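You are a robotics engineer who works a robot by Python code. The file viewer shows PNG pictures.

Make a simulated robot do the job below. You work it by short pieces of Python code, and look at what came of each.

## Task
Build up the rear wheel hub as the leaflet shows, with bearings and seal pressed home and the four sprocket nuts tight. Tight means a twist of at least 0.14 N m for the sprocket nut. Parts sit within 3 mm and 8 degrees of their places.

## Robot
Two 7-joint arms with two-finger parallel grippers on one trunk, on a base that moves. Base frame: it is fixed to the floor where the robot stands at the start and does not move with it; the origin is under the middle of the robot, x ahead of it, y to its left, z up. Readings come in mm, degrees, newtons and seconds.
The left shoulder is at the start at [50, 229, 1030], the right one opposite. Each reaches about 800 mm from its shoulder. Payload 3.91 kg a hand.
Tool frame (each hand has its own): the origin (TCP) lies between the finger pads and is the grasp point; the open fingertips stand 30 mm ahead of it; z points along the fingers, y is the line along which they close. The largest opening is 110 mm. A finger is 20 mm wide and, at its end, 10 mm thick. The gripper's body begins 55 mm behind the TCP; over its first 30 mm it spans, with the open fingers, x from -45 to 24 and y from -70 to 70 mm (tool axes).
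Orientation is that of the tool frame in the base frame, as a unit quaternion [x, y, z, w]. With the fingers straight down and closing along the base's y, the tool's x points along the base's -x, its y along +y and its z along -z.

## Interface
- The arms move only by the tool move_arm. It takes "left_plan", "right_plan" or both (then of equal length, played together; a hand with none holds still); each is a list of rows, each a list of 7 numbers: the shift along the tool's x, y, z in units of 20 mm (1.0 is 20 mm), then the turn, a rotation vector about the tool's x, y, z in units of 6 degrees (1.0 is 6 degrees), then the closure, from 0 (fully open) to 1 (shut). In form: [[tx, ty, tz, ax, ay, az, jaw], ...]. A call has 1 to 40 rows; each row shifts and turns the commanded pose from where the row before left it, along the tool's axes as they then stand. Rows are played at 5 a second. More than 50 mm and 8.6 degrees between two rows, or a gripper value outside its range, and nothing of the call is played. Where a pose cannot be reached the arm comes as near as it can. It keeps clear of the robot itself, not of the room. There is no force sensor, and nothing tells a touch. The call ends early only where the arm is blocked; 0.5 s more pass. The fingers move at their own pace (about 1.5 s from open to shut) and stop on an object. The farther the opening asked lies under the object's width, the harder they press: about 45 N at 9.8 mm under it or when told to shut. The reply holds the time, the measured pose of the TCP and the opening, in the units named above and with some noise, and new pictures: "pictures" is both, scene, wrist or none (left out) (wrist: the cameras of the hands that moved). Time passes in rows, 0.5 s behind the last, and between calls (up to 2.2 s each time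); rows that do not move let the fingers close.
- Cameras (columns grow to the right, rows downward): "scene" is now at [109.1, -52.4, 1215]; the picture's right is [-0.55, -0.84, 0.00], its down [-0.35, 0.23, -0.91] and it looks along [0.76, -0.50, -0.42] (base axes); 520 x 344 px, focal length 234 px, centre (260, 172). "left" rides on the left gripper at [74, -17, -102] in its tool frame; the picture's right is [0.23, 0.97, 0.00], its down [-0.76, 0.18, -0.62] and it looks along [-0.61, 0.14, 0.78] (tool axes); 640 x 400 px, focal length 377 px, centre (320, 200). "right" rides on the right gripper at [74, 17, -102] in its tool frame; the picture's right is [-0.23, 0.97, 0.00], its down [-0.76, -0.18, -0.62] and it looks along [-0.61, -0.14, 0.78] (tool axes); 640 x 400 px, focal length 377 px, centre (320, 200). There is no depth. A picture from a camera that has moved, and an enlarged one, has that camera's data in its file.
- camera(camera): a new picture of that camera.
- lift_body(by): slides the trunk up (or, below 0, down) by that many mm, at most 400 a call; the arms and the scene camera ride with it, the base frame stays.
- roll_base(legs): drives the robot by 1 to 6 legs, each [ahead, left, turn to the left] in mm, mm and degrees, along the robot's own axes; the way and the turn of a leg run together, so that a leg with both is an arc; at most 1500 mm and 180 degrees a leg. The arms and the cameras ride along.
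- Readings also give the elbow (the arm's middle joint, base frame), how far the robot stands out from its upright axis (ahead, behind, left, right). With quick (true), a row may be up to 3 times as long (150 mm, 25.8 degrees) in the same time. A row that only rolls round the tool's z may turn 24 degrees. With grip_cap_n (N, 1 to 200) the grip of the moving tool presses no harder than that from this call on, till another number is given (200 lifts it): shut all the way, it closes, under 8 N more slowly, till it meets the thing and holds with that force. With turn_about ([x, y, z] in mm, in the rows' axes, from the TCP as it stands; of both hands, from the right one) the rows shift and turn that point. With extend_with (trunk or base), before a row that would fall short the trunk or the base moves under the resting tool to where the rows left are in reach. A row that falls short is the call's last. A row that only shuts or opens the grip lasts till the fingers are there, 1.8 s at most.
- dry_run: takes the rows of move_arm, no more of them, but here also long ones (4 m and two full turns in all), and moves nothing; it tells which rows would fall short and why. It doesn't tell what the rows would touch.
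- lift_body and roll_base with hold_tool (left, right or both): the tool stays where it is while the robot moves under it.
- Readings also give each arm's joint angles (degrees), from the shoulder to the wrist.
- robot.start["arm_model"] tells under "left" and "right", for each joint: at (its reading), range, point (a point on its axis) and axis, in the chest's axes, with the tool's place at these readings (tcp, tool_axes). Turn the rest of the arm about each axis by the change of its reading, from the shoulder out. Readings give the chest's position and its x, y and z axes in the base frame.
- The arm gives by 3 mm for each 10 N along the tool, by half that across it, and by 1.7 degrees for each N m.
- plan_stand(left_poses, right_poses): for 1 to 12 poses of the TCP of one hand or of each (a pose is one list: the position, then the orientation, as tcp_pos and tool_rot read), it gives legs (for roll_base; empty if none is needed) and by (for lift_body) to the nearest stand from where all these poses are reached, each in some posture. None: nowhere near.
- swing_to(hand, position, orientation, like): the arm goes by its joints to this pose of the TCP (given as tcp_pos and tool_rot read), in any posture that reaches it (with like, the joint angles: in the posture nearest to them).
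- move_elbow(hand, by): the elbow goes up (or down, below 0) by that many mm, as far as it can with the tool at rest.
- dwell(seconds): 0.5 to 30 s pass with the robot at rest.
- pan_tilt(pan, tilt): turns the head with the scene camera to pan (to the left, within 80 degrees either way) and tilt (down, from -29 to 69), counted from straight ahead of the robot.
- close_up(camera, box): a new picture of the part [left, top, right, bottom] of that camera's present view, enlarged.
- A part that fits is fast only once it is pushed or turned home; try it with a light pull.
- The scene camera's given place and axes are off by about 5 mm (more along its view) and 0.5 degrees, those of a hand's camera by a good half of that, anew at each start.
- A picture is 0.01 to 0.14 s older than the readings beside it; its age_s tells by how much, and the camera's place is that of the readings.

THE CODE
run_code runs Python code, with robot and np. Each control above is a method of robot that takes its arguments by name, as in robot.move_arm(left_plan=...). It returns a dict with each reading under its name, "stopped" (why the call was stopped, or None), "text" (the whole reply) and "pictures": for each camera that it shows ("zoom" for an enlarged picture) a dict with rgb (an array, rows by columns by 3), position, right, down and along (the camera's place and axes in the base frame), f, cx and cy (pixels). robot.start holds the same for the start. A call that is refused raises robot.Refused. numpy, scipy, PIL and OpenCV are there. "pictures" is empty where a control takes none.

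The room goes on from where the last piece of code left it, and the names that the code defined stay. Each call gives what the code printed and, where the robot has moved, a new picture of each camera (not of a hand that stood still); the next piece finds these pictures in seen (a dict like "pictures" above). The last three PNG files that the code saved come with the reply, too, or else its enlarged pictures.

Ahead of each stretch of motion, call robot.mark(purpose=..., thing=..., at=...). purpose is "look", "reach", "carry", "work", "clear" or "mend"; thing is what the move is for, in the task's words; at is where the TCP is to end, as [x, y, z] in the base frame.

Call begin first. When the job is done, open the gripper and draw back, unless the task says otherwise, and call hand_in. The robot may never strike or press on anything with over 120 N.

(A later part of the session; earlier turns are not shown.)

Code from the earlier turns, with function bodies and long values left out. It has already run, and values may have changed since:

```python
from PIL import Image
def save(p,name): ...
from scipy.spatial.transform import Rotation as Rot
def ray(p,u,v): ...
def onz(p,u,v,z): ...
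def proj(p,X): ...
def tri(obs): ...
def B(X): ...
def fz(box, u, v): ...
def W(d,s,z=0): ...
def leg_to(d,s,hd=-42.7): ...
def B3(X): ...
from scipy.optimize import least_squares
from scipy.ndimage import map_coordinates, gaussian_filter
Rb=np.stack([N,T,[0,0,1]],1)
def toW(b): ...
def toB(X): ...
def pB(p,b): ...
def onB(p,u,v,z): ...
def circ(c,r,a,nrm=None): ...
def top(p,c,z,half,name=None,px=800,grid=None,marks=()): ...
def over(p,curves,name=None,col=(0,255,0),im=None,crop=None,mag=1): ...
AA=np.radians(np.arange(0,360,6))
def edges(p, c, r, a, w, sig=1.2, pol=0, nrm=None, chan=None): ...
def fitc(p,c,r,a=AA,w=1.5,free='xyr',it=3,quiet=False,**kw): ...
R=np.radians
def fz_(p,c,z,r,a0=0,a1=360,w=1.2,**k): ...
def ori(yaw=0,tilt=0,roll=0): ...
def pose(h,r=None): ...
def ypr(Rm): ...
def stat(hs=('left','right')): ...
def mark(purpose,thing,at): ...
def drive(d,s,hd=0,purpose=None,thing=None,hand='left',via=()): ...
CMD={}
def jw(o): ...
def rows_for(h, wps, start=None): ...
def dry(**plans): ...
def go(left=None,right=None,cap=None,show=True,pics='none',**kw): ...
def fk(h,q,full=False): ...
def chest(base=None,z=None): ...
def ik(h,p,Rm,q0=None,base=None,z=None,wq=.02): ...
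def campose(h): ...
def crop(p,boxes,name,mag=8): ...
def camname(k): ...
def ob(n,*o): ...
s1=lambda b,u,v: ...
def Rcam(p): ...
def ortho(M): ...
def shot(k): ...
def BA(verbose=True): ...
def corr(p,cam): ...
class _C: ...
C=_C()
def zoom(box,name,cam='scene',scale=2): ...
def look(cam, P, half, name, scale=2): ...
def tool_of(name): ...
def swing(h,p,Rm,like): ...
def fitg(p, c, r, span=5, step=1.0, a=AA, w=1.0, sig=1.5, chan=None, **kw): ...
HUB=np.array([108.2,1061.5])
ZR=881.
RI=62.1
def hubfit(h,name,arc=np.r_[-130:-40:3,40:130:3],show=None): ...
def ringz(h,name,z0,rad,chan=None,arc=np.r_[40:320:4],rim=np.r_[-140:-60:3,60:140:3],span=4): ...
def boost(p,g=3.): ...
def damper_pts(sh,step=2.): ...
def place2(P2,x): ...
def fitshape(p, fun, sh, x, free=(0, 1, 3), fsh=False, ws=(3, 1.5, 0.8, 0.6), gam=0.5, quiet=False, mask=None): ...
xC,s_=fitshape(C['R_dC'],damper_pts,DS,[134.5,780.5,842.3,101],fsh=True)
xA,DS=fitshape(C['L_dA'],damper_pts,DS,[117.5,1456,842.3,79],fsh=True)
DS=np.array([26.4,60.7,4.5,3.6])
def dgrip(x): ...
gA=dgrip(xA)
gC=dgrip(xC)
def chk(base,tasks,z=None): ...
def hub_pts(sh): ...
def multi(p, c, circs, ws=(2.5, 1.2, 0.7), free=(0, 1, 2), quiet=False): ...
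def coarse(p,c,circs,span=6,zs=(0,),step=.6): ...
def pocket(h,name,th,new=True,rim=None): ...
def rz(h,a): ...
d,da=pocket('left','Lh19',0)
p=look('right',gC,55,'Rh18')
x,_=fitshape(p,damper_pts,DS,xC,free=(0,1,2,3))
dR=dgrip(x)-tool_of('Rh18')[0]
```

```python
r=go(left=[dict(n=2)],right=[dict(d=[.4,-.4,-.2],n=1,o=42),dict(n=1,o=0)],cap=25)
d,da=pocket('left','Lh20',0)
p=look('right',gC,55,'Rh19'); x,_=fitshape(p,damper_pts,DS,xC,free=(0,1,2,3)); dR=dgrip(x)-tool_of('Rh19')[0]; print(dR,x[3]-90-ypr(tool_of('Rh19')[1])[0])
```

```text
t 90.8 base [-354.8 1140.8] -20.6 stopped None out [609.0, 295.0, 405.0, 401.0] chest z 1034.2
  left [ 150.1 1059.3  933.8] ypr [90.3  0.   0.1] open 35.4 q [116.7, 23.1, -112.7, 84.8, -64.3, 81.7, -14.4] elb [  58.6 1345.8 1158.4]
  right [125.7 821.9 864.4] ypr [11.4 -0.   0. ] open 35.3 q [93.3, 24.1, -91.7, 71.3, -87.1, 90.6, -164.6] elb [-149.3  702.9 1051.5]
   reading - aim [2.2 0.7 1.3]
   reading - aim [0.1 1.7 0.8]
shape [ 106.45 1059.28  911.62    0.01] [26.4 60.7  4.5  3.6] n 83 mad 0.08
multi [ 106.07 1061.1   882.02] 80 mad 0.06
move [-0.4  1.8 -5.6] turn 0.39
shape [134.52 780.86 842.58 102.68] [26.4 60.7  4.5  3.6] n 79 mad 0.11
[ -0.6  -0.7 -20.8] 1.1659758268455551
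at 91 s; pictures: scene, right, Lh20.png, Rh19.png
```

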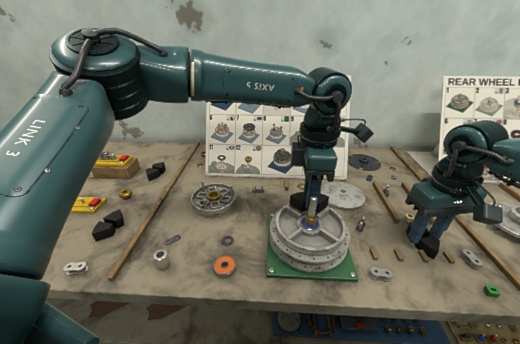

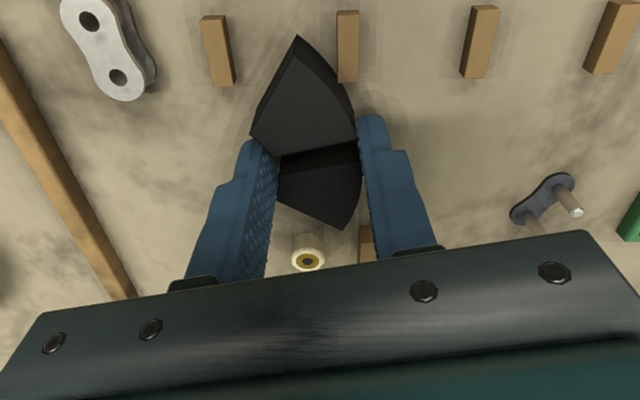

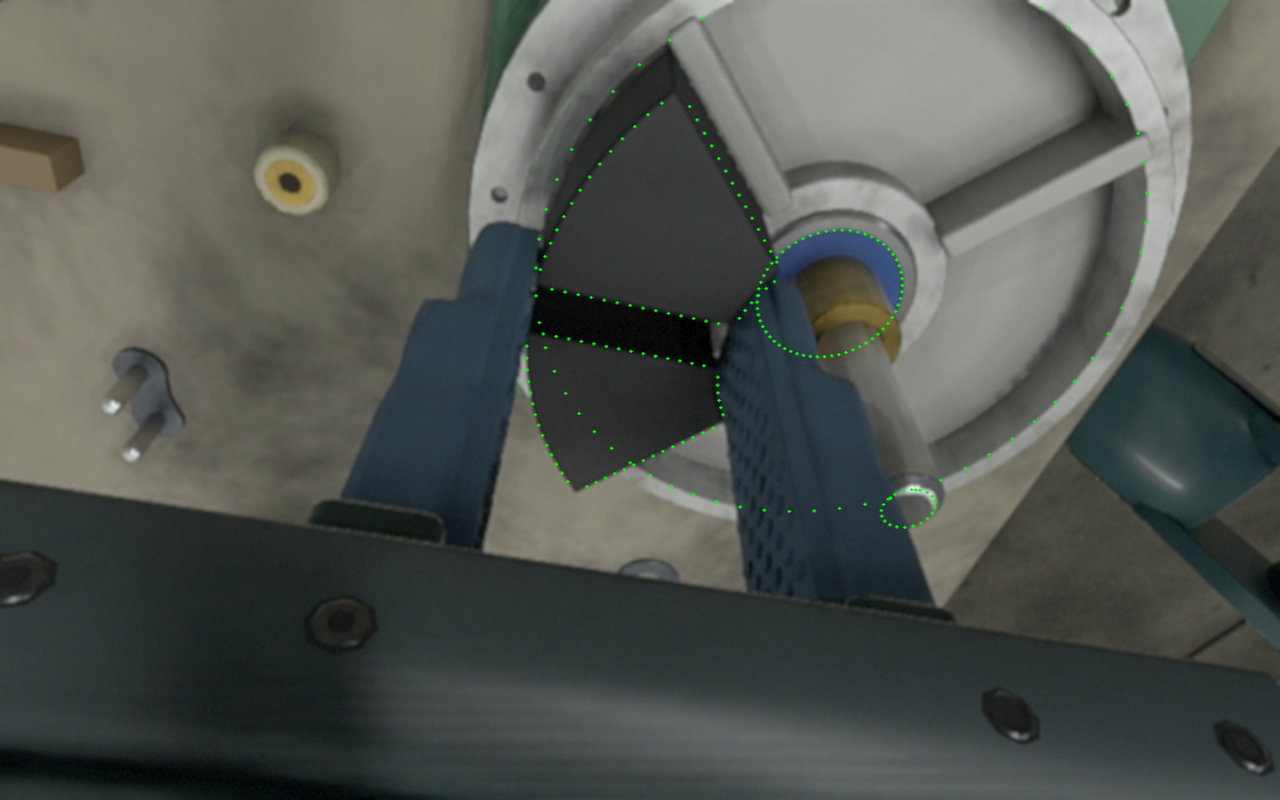

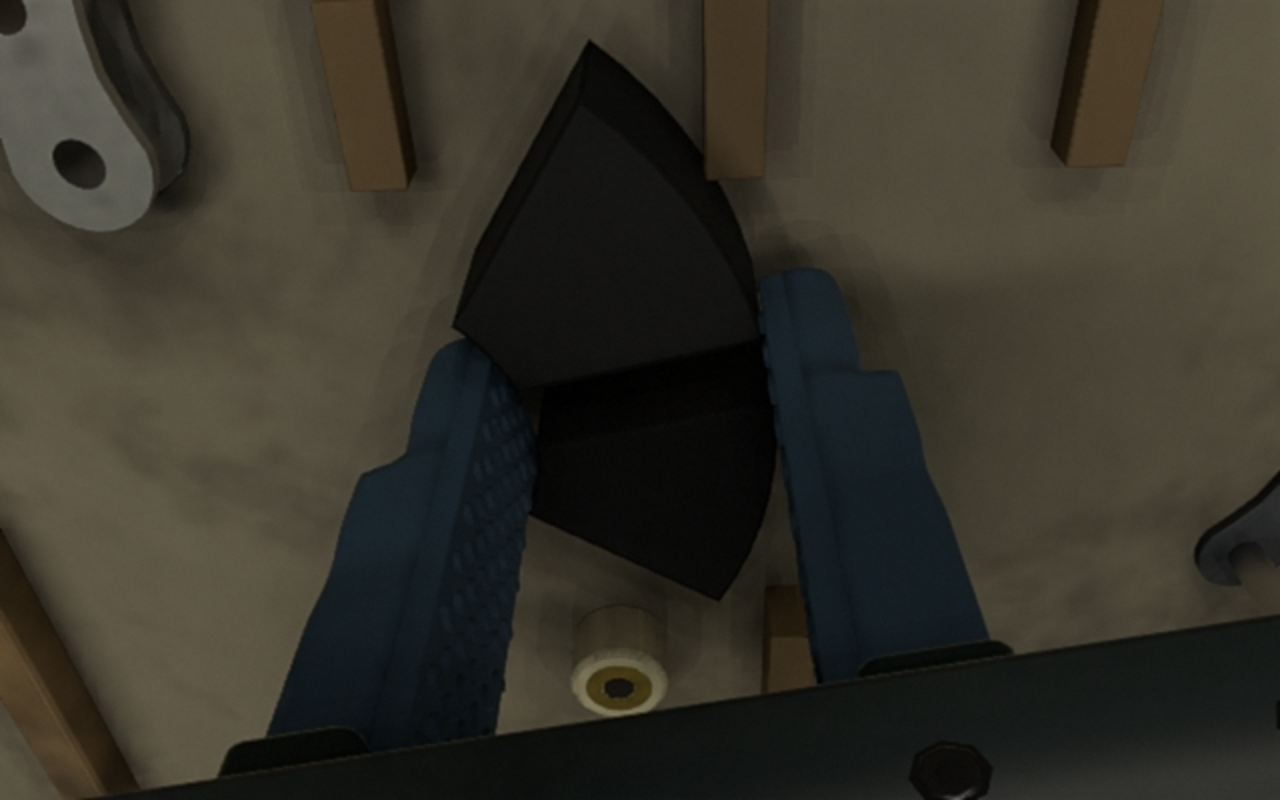

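```python
r=go(left=[dict(d=[-.2,1.6,-3.2],n=1)])
d,da=pocket('left','Lh21',0)
```

```text
t 91.5 base [-354.8 1140.8] -20.6 stopped None out [609.0, 295.0, 407.0, 401.0] chest z 1034.2
  left [ 149.4 1060.1  930. ] ypr [90.3  0.   0.1] open 35.4 q [116.5, 23.5, -112.9, 85.4, -64.6, 81.4, -14.2] elb [  54.8 1342.5 1156.4]
   reading - aim [ 1.7 -0.1  0.7]
shape [ 104.33 1060.97  908.84   -0.09] [26.4 60.7  4.5  3.6] n 81 mad 0.09
multi [ 105.08 1060.66  881.7 ] 80 mad 0.05
move [ 0.8 -0.3 -3.1] turn 0.49
at 91 s; pictures: scene, Lh21.png
```

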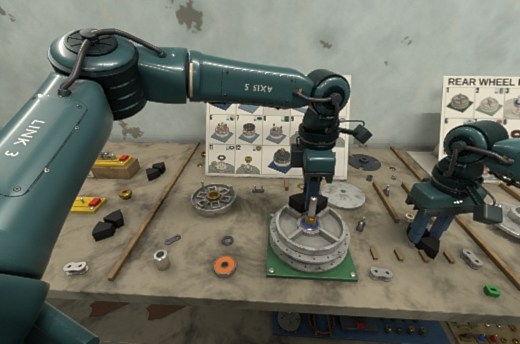

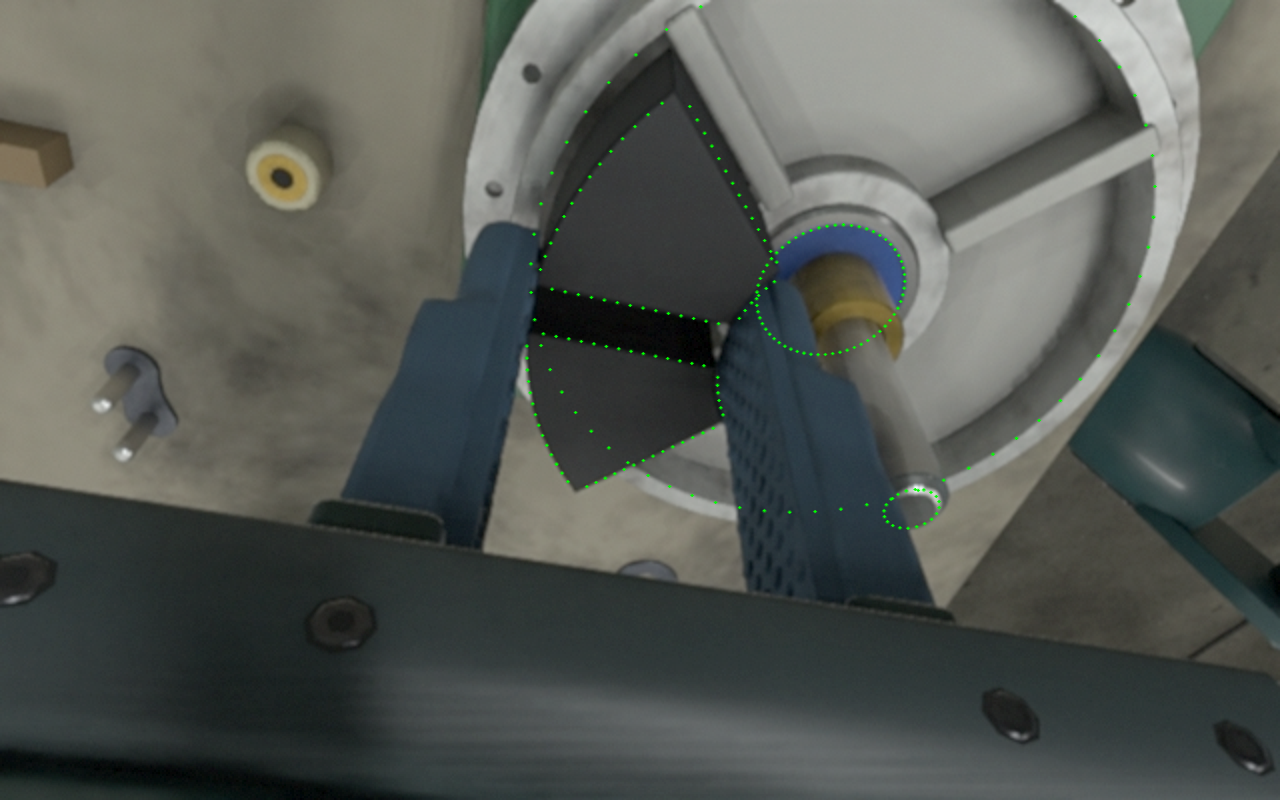

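```python
r=go(left=[dict(d=[.5,-.2,-2.5],n=1),dict(d=[0,0,-14],n=4)])
d,da=pocket('left','Lh22',0)
look('scene',[130,1061,890],50,'S16')
```

```text
t 92.8 base [-354.8 1140.8] -20.6 stopped None out [609.0, 295.0, 407.0, 401.0] chest z 1034.2
  left [ 150.5 1060.4  914.9] ypr [90.3  0.   0.1] open 35.4 q [115.1, 23.6, -113.5, 86.2, -65.9, 79.7, -13.6] elb [  58.5 1344.1 1149.6]
   reading - aim [2.3 0.3 2.1]
shape [ 105.87 1062.78  892.53    0.6 ] [26.4 60.7  4.5  3.6] n 86 mad 0.08
multi [ 105.89 1062.08  881.84] 78 mad 0.06
move [ 0.  -0.7 13.3] turn -0.20
at 93 s; pictures: scene, left, Lh22.png, S16.png
```

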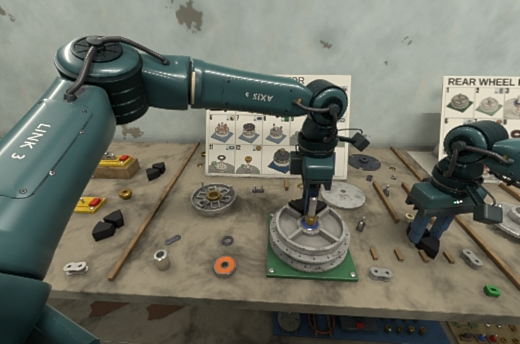

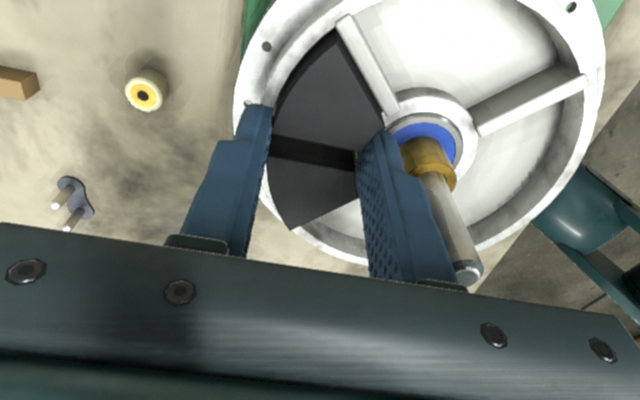

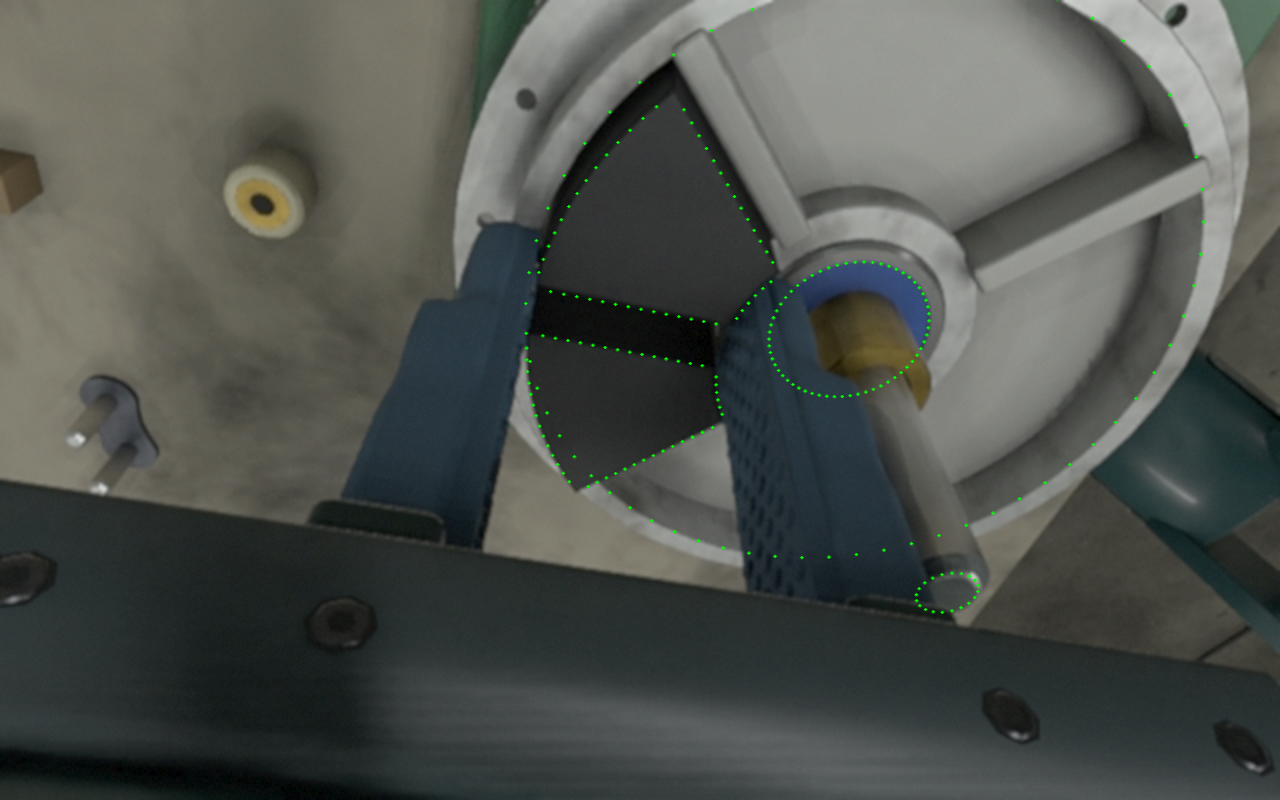

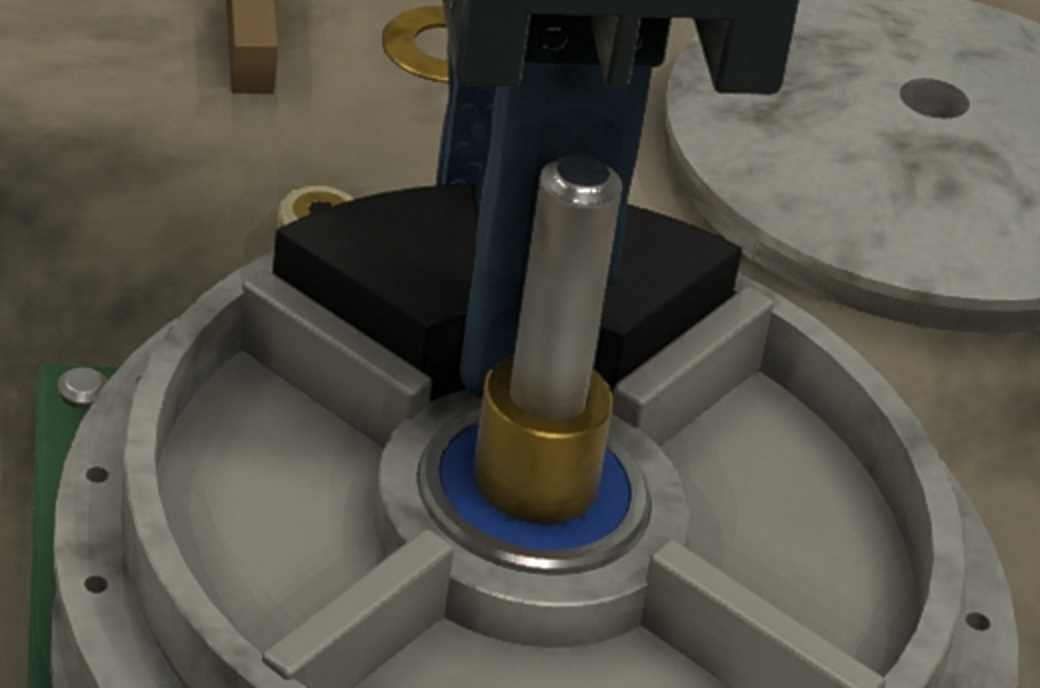

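```python
mark('clear','damper',[150.6,1061.5,990])
r=go(left=[dict(n=1,o=41)],show=False)
r=go(left=[dict(d=[.8,0,14],n=2),dict(d=[1,0,62],n=2)],right=[dict(d=[0,0,20],n=2),dict(d=[0,20,60],n=2)],show=False)
mark('carry','damper',[108.3,1104,913])
PL=[dict(p=[gA[0],gA[1]-30,975],R=ori(xA[3]-90),o=50,v=36),dict(p=[gA[0],gA[1],898],v=30)]
PRr=[dict(p=[118,900,1000],R=ori(0),n=4),dict(p=[108.5,1092,1000],n=6),dict(p=[108.5,1103,985],n=1),dict(p=[108.5,1103,935],n=3)]
dry(left=PL,right=PRr); r=go(left=PL,right=PRr)
d,da=pocket('right','Rh20',90,rim=np.r_[150:310:3])
p=look('left',gA,55,'Lh23'); x,_=fitshape(p,damper_pts,DS,xA,free=(0,1,2,3)); dL=dgrip(x)-tool_of('Lh23')[0]; aL=x[3]-90-ypr(tool_of('Lh23')[1])[0]; print(dL,aL)
```

```text
16 rows: every row is in reach
t 98.3 base [-354.8 1140.8] -20.6 stopped None out [491.0, 295.0, 592.0, 295.0] chest z 1031.5
  left [ 124.  1497.8  894.2] ypr [-10.3  -0.2   0.2] open 49.9 q [125.9, 97.9, -112.2, 108.0, -90.3, 104.4, -158.9] elb [-134.2 1630.3 1012.1]
  right [ 106.  1104.9  935.8] ypr [ 0.4  0.  -0.1] open 35.1 q [103.2, -10.1, -89.5, 63.7, -77.7, 94.1, -126.4] elb [ -86.   871.1 1103. ]
   reading - aim [-1.1  0.4 -3.8]
   reading - aim [-2.5  1.9  0.8]
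shape [ 108.06 1061.11  913.54   90.85] [26.4 60.7  4.5  3.6] n 89 mad 0.10
multi [ 108.49 1060.61  882.04] 71 mad 0.06
move [ 0.4 -0.5 -7.5] turn -0.45
shape [ 117.13 1455.38  840.94   79.35] [26.4 60.7  4.5  3.6] n 95 mad 0.06
[  0.7  -1.1 -53. ] -0.40162370370777545
at 98 s; pictures: scene, right, left, Rh20.png, Lh23.png
```

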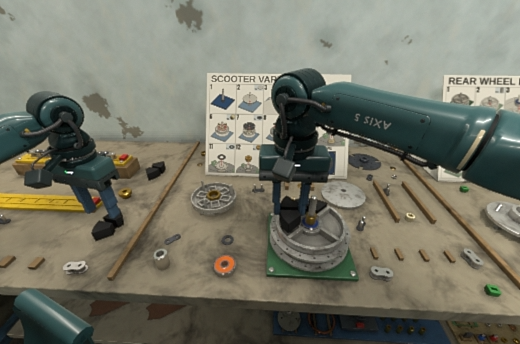

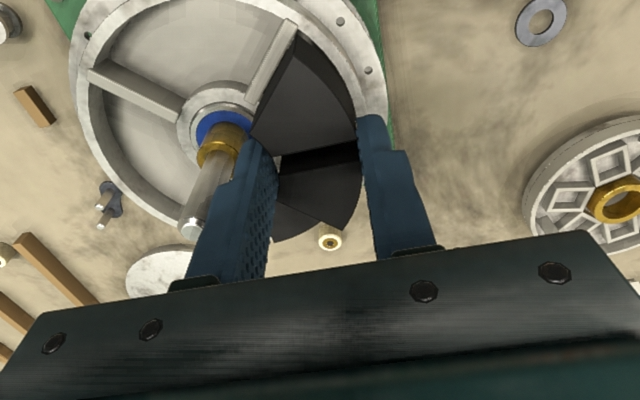

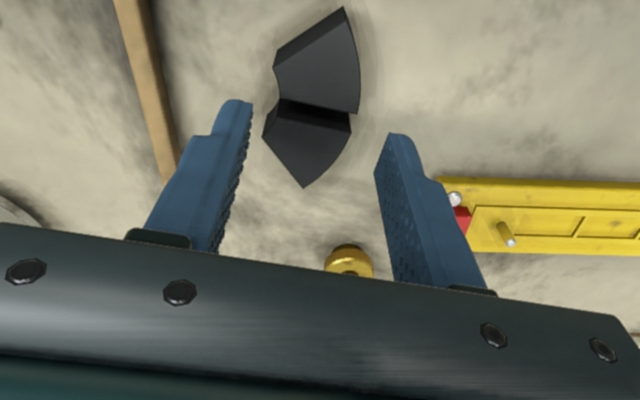

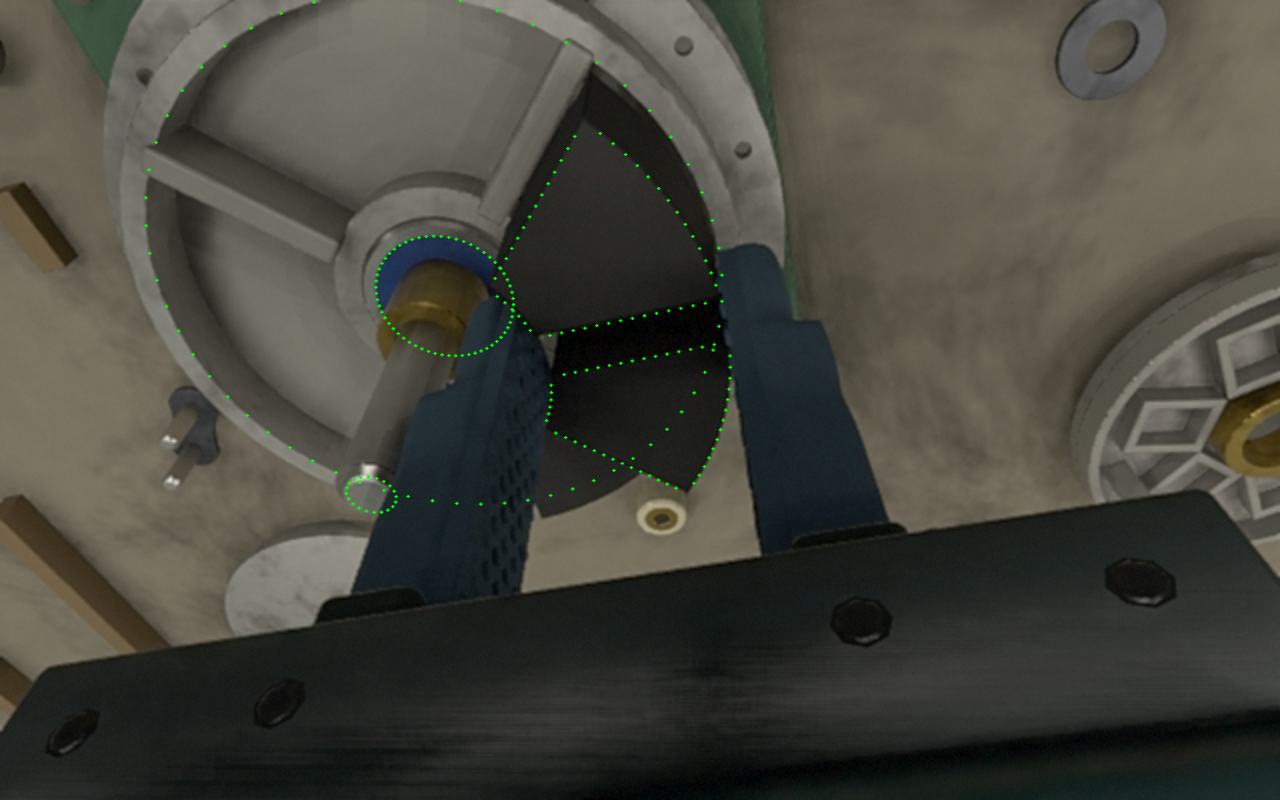

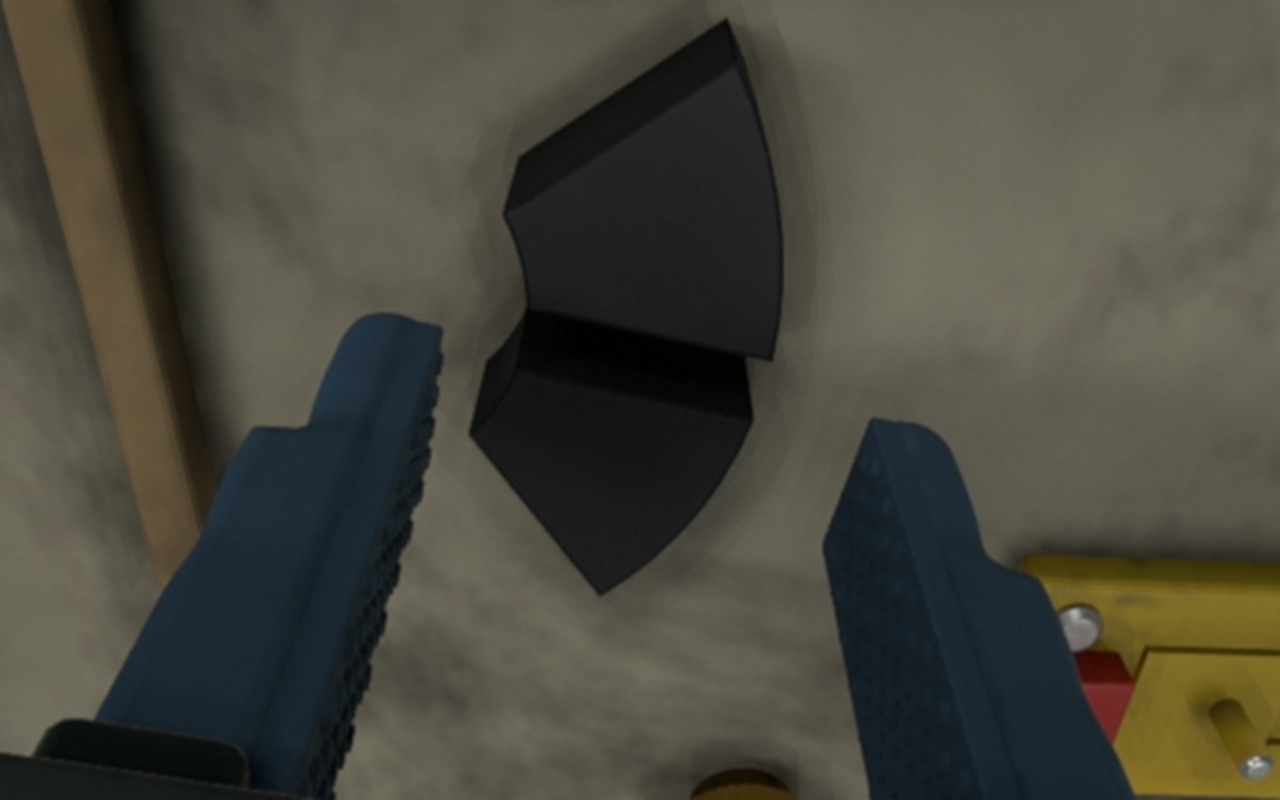

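```python
r=go(left=[dict(d=[dL[0],dL[1],-16],n=2,R=rz('left',aL),o=47),dict(d=[0,0,dL[2]+21.5+16],n=3)],right=[dict(d=[.3,-.3,-5],n=2,R=rz('right',-.3)),dict(d=[0,0,-16],n=4)])
d,da=pocket('right','Rh21',90,rim=np.r_[150:310:3])
p=look('left',gA,55,'Lh24'); x,_=fitshape(p,damper_pts,DS,xA,free=(0,1,2,3)); dL=dgrip(x)-tool_of('Lh24')[0]; aL=x[3]-90-ypr(tool_of('Lh24')[1])[0]; print(dL,aL)
look('scene',[110,1080,890],50,'S17')
```

```text
t 100.0 base [-354.7 1140.9] -20.5 stopped None out [492.0, 295.0, 592.0, 295.0] chest z 1031.3
  left [ 125.4 1497.4  866. ] ypr [-10.1  -0.2   0.1] open 47.2 q [122.6, 98.4, -114.4, 108.3, -91.8, 99.1, -159.1] elb [-133.6 1633.4 1010.4]
  right [ 107.9 1103.9  925.4] ypr [-0.1  0.2 -0.5] open 35.4 q [102.1, -10.4, -90.4, 63.6, -78.6, 93.2, -125.9] elb [ -84.6  871.7 1094.2]
   reading - aim [-0.4  1.1 -0.5]
   reading - aim [-0.9  1.2 11.4]
shape [ 114.82 1061.36  897.05   92.4 ] [26.4 60.7  4.5  3.6] n 80 mad 0.20
multi [ 108.35 1060.78  881.19] 74 mad 0.05
move [-6.5 -0.6  8.1] turn -2.00
shape [ 117.48 1453.79  841.92   79.37] [26.4 60.7  4.5  3.6] n 93 mad 0.05
[ -0.7  -0.9 -23.9] -0.42268361779286323
at 100 s; pictures: scene, right, left, Rh21.png, Lh24.png, S17.png
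```

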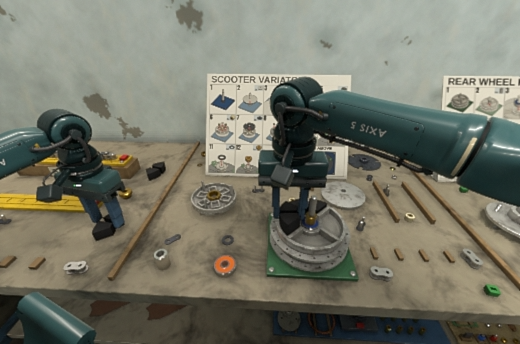

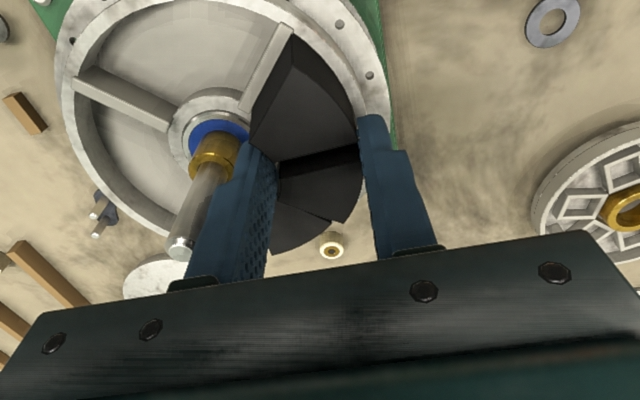

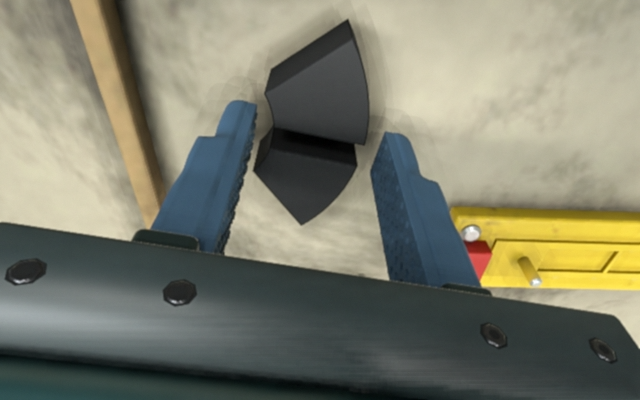

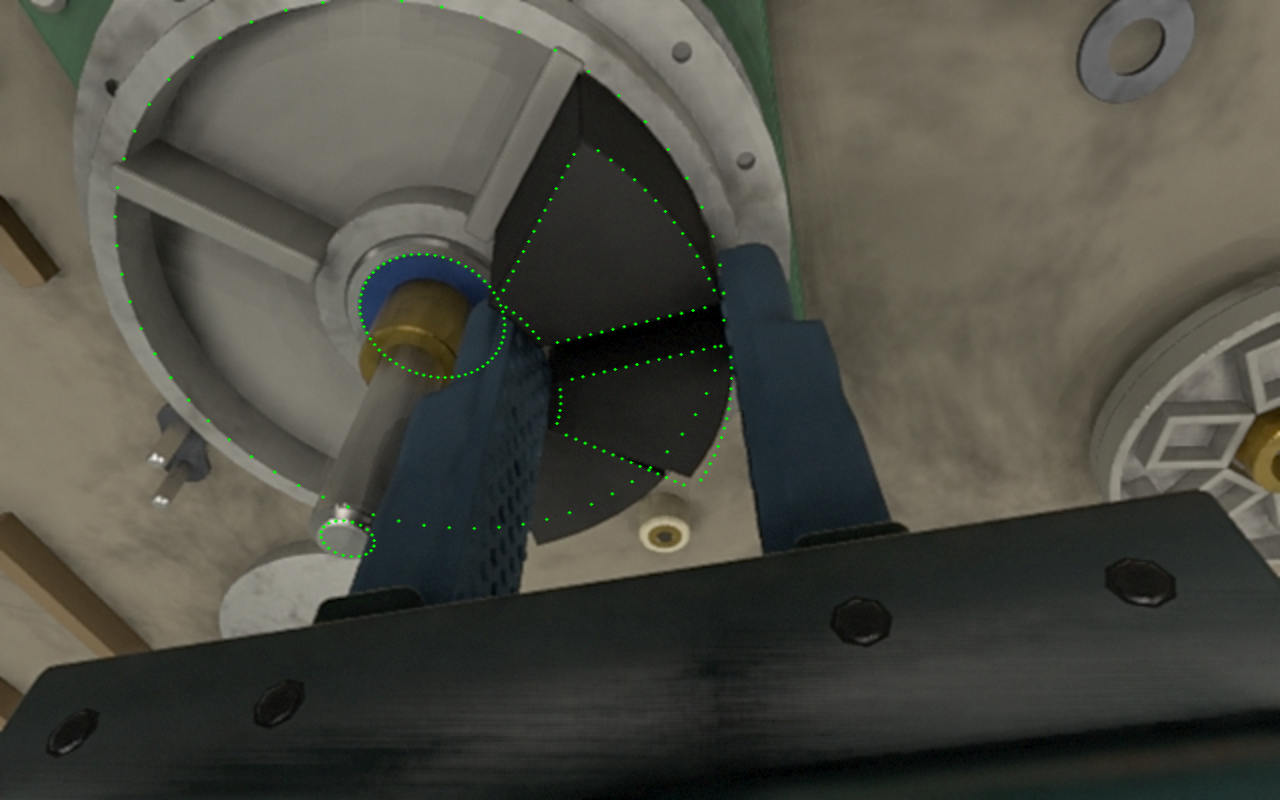

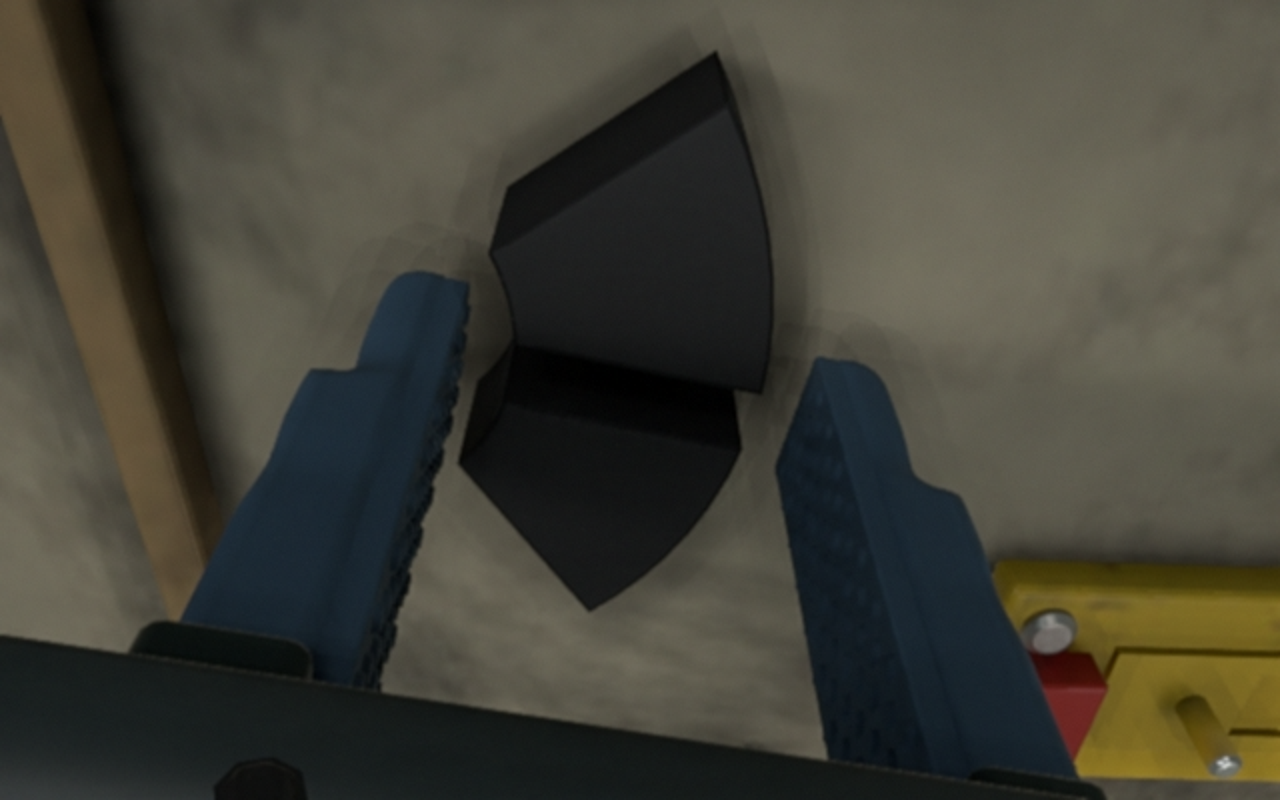

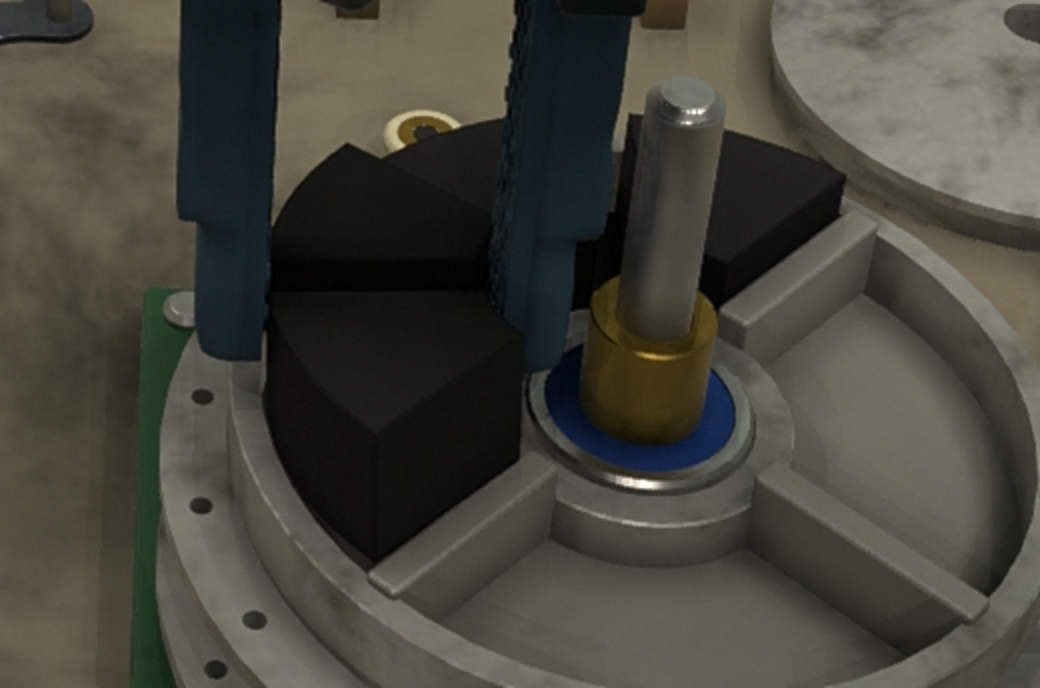

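```python
mark('mend','damper',[110,1104,927])
r=go(right=[dict(d=[0,0,11.5],n=2)])
p=look('right',[108,1095,893],48,'Rh22'); Image.fromarray(boost(p,3)['rgb'].astype(np.uint8)).save('a.png')
p=look('scene',[108,1095,890],35,'S18'); Image.fromarray(boost(p,3)['rgb'].astype(np.uint8)).save('b.png')
```

```text
t 100.7 base [-354.9 1140.7] -20.6 stopped None out [492.0, 295.0, 592.0, 295.0] chest z 1030.8
  right [ 107.2 1103.8  926.1] ypr [-0.2 -0.   0. ] open 35.4 q [102.2, -9.9, -90.0, 64.3, -78.3, 93.3, -125.7] elb [ -85.1  871.2 1096.1]
   reading - aim [-1.6  1.1  0.6]
at 101 s; pictures: scene, a.png, S18.png, b.png
```

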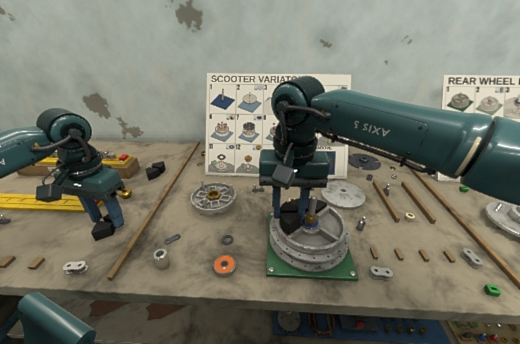

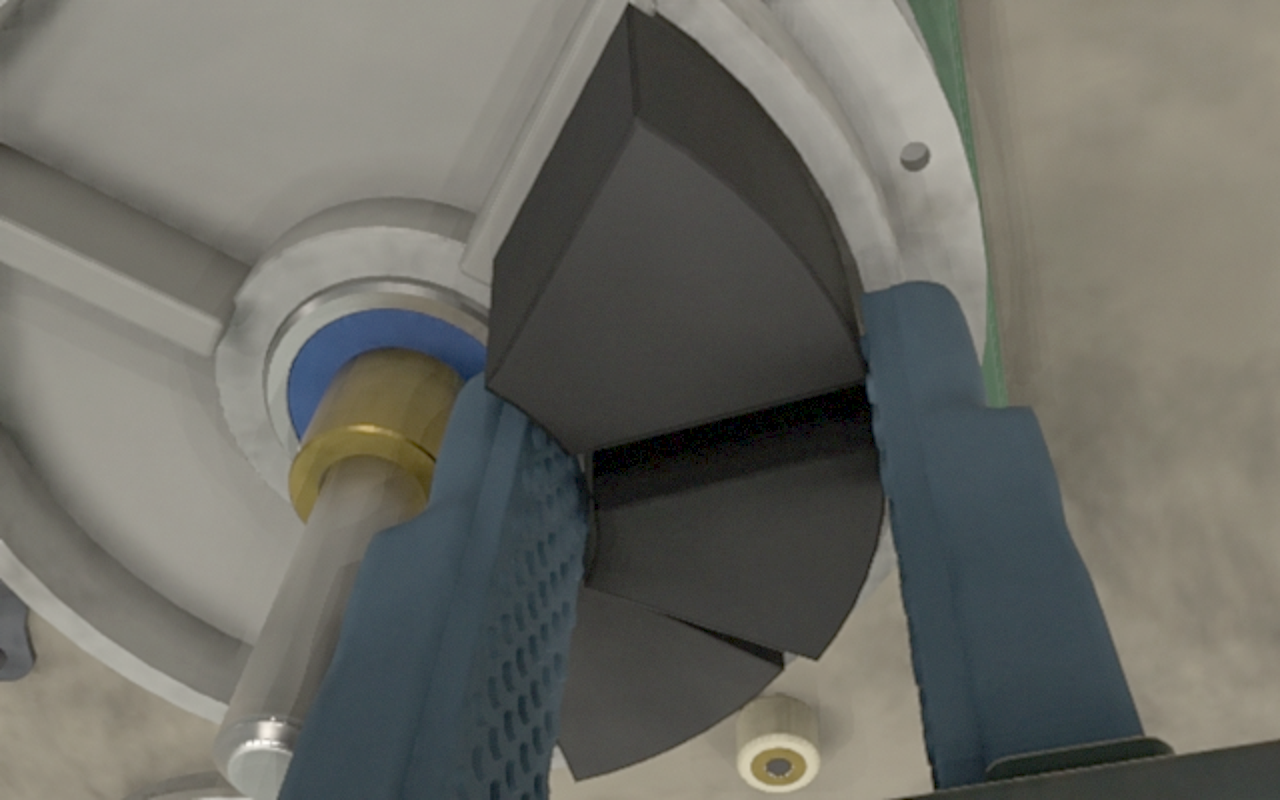

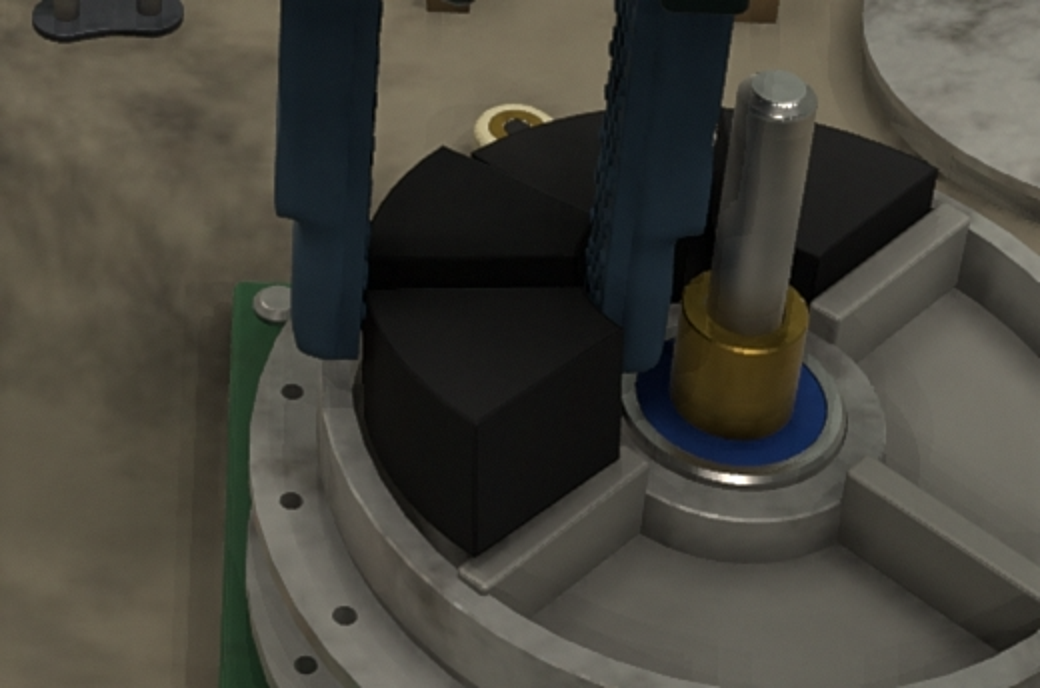

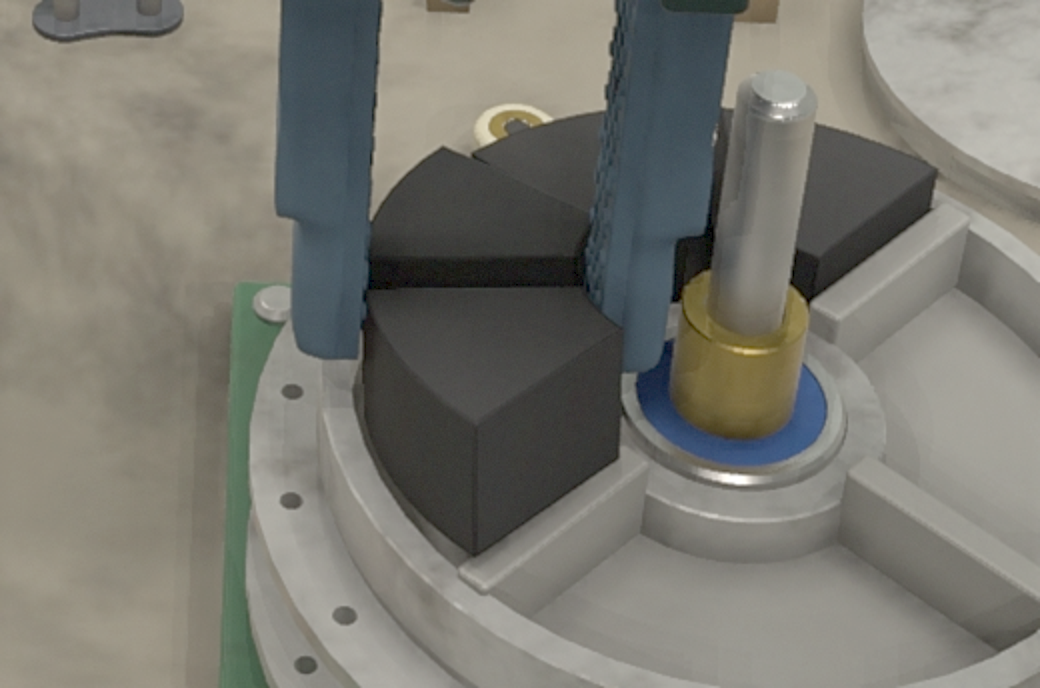

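```python
def dcorners():
    ri,ro,hw,eo=DS; out={}
    for sg,nm in ((1,'p'),(-1,'m')):
        u=np.array([np.cos(np.pi/4),sg*np.sin(np.pi/4)]); n=np.array([-np.sin(np.pi/4),sg*np.cos(np.pi/4)])
        out['oe'+nm]=u*np.sqrt(ro**2-eo**2)-n*eo; out['ie'+nm]=u*np.sqrt(ri**2-eo**2)-n*eo
        out['os'+nm]=np.array([np.sqrt(ro**2-hw**2),sg*hw]); out['is'+nm]=np.array([np.sqrt(ri**2-hw**2),sg*hw])
    return out
DC=dcorners()
def pnp(obs,x0):
    def res(x):
        M=Rot.from_euler('zxy',x[3:],degrees=True).as_matrix()
        return np.concatenate([pB(C[k],x[:3]+M@P)-[u,v] for k,P,u,v in obs])
    s=least_squares(res,x0,loss='soft_l1'); print(np.array2string(s.x,precision=2),np.round(s.fun,1)); return s.x
pts=[('oep',0,637,113),('oep',-24,629,5),('iep',0,486,386),('iep',-24,495,262),('isp',0,581,456),('osp',0,865,383),('oem',0,817,660),('iem',0,586,585),('osm',0,877,443),('ism',0,594,508)]
xx=pnp([('Rh22',np.r_[DC[n],z],u,v) for n,z,u,v in pts],[108,1061,904,90,0,0])
p=zoom([20,0,620,375],'Rh23','right'); cs=[(RI,0,np.r_[150:310:3],None),(15.3,-2.05,np.r_[150:260:4],[-1,0,1])]
c=multi(p,coarse(p,[HUB[0],HUB[1],ZR],cs,zs=(-2,0,2)),cs,ws=(1.2,.8,.6)); t,Rt=tool_of('Rh23'); print(t)
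M=Rot.from_euler('zxy',xx[3:],degrees=True).as_matrix()
for n in DC: print(n,xx[:3]+M@np.r_[DC[n],-24]-c)
# the pose of the hand that puts the damper level over its pocket
Mg=Rot.from_euler('z',90.4,degrees=True).as_matrix(); dR_=Mg@M.T
goal=np.r_[c[:2],c[2]+24+2]+dR_@(t-xx[:3]); print(goal-t,ypr(dR_@Rt))
```

```text
[ 110.7  1062.12  906.62   91.26   -3.02    8.27] [ -0.2   2.    0.2   0.4   0.2   0.5   0.6   0.3 -13.9  -2.5   3.7  -6.6  -0.2   1.   -1.3  -1.3   5.6  -5.7  -0.9   1.5]
multi [ 109.95 1061.89  882.95] 80 mad 0.05
[ 108.6 1104.7  925.9]
oep [-43.9  43.4   3.6]
iep [-19.1  19.6   1.2]
osp [-8.9 59.3 -2.4]
isp [-7.9 24.8 -0.7]
oem [35.8 45.2 -8.1]
iem [12.5 20.3 -3.4]
osm [-0.  59.5 -3.7]
ism [ 1. 25. -2.]
[-2.9 -1.2  4. ] [-1.5  8.3  2.9]
at 101 s; pictures: Rh23.png
```

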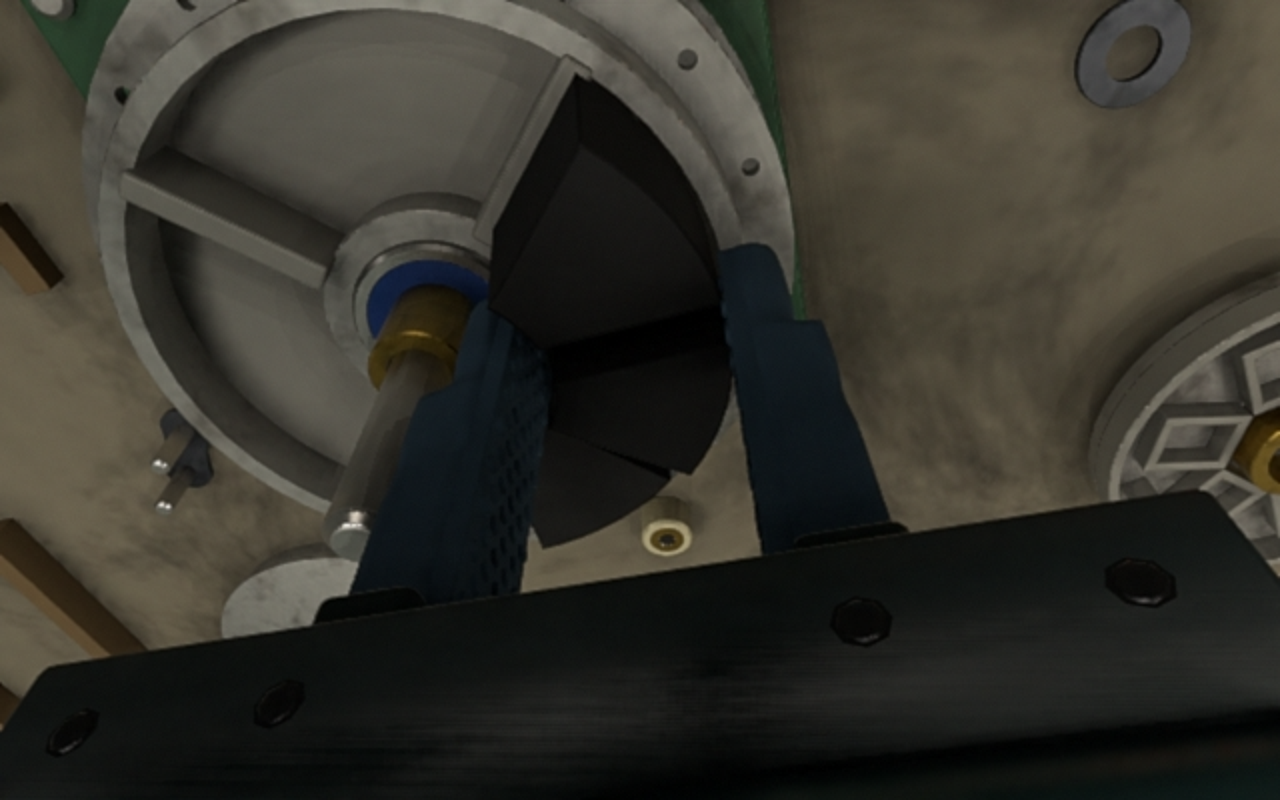

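```python
pts=[('oep',0,637,113),('oep',-24,629,5),('iep',0,486,386),('iep',-24,495,262),('oem',0,817,660),('iem',0,586,585),('ism',0,594,508)]
pts2=[('oep',0,476,420),('oep',-24,474,553),('iep',0,622,328),('iep',-24,619,461),('osp',0,372,290),('isp',0,585,288),('osm',0,371,258),('oem',0,443,148)]
def res(x):
    M=Rot.from_euler('zxy',x[3:6],degrees=True).as_matrix()
    return np.concatenate([pB(C['Rh22'],x[:3]+M@np.r_[DC[n],z])-[u,v] for n,z,u,v in pts]+[pB(C['S18'],x[:3]+x[6:9]+M@np.r_[DC[n],z])-[u,v] for n,z,u,v in pts2]+[x[6:9]])
s=least_squares(res,np.r_[xx,0,0,0],loss='soft_l1'); print(np.array2string(s.x,precision=2),s.fun); xx=s.x[:6]
M=Rot.from_euler('zxy',xx[3:],degrees=True).as_matrix(); dR_=Mg@M.T
goal=np.r_[c[:2],c[2]+24+2.5]+dR_@(t-xx[:3]); print(goal-t,ypr(dR_@Rt))
```

```text
[ 110.6  1062.17  906.65   91.25   -2.8     8.78    1.31   -1.99   -2.32] [ 0.   3.6  0.6 -0.8  0.1  1.   0.6 -1.2 -0.1 -0.6 -1.1 -2.2 -0.7  1.2  0.5  4.1  1.3  2.8  1.3  0.1  0.  -5.4 -6.7 -0.3 -1.8 -0.8 -7.7  0.8  0.7
 -3.4  1.3 -2.  -2.3]
[-2.9 -1.2  4.3] [-1.5  8.8  2.7]
at 101 s; pictures: none, as the robot has not moved
```

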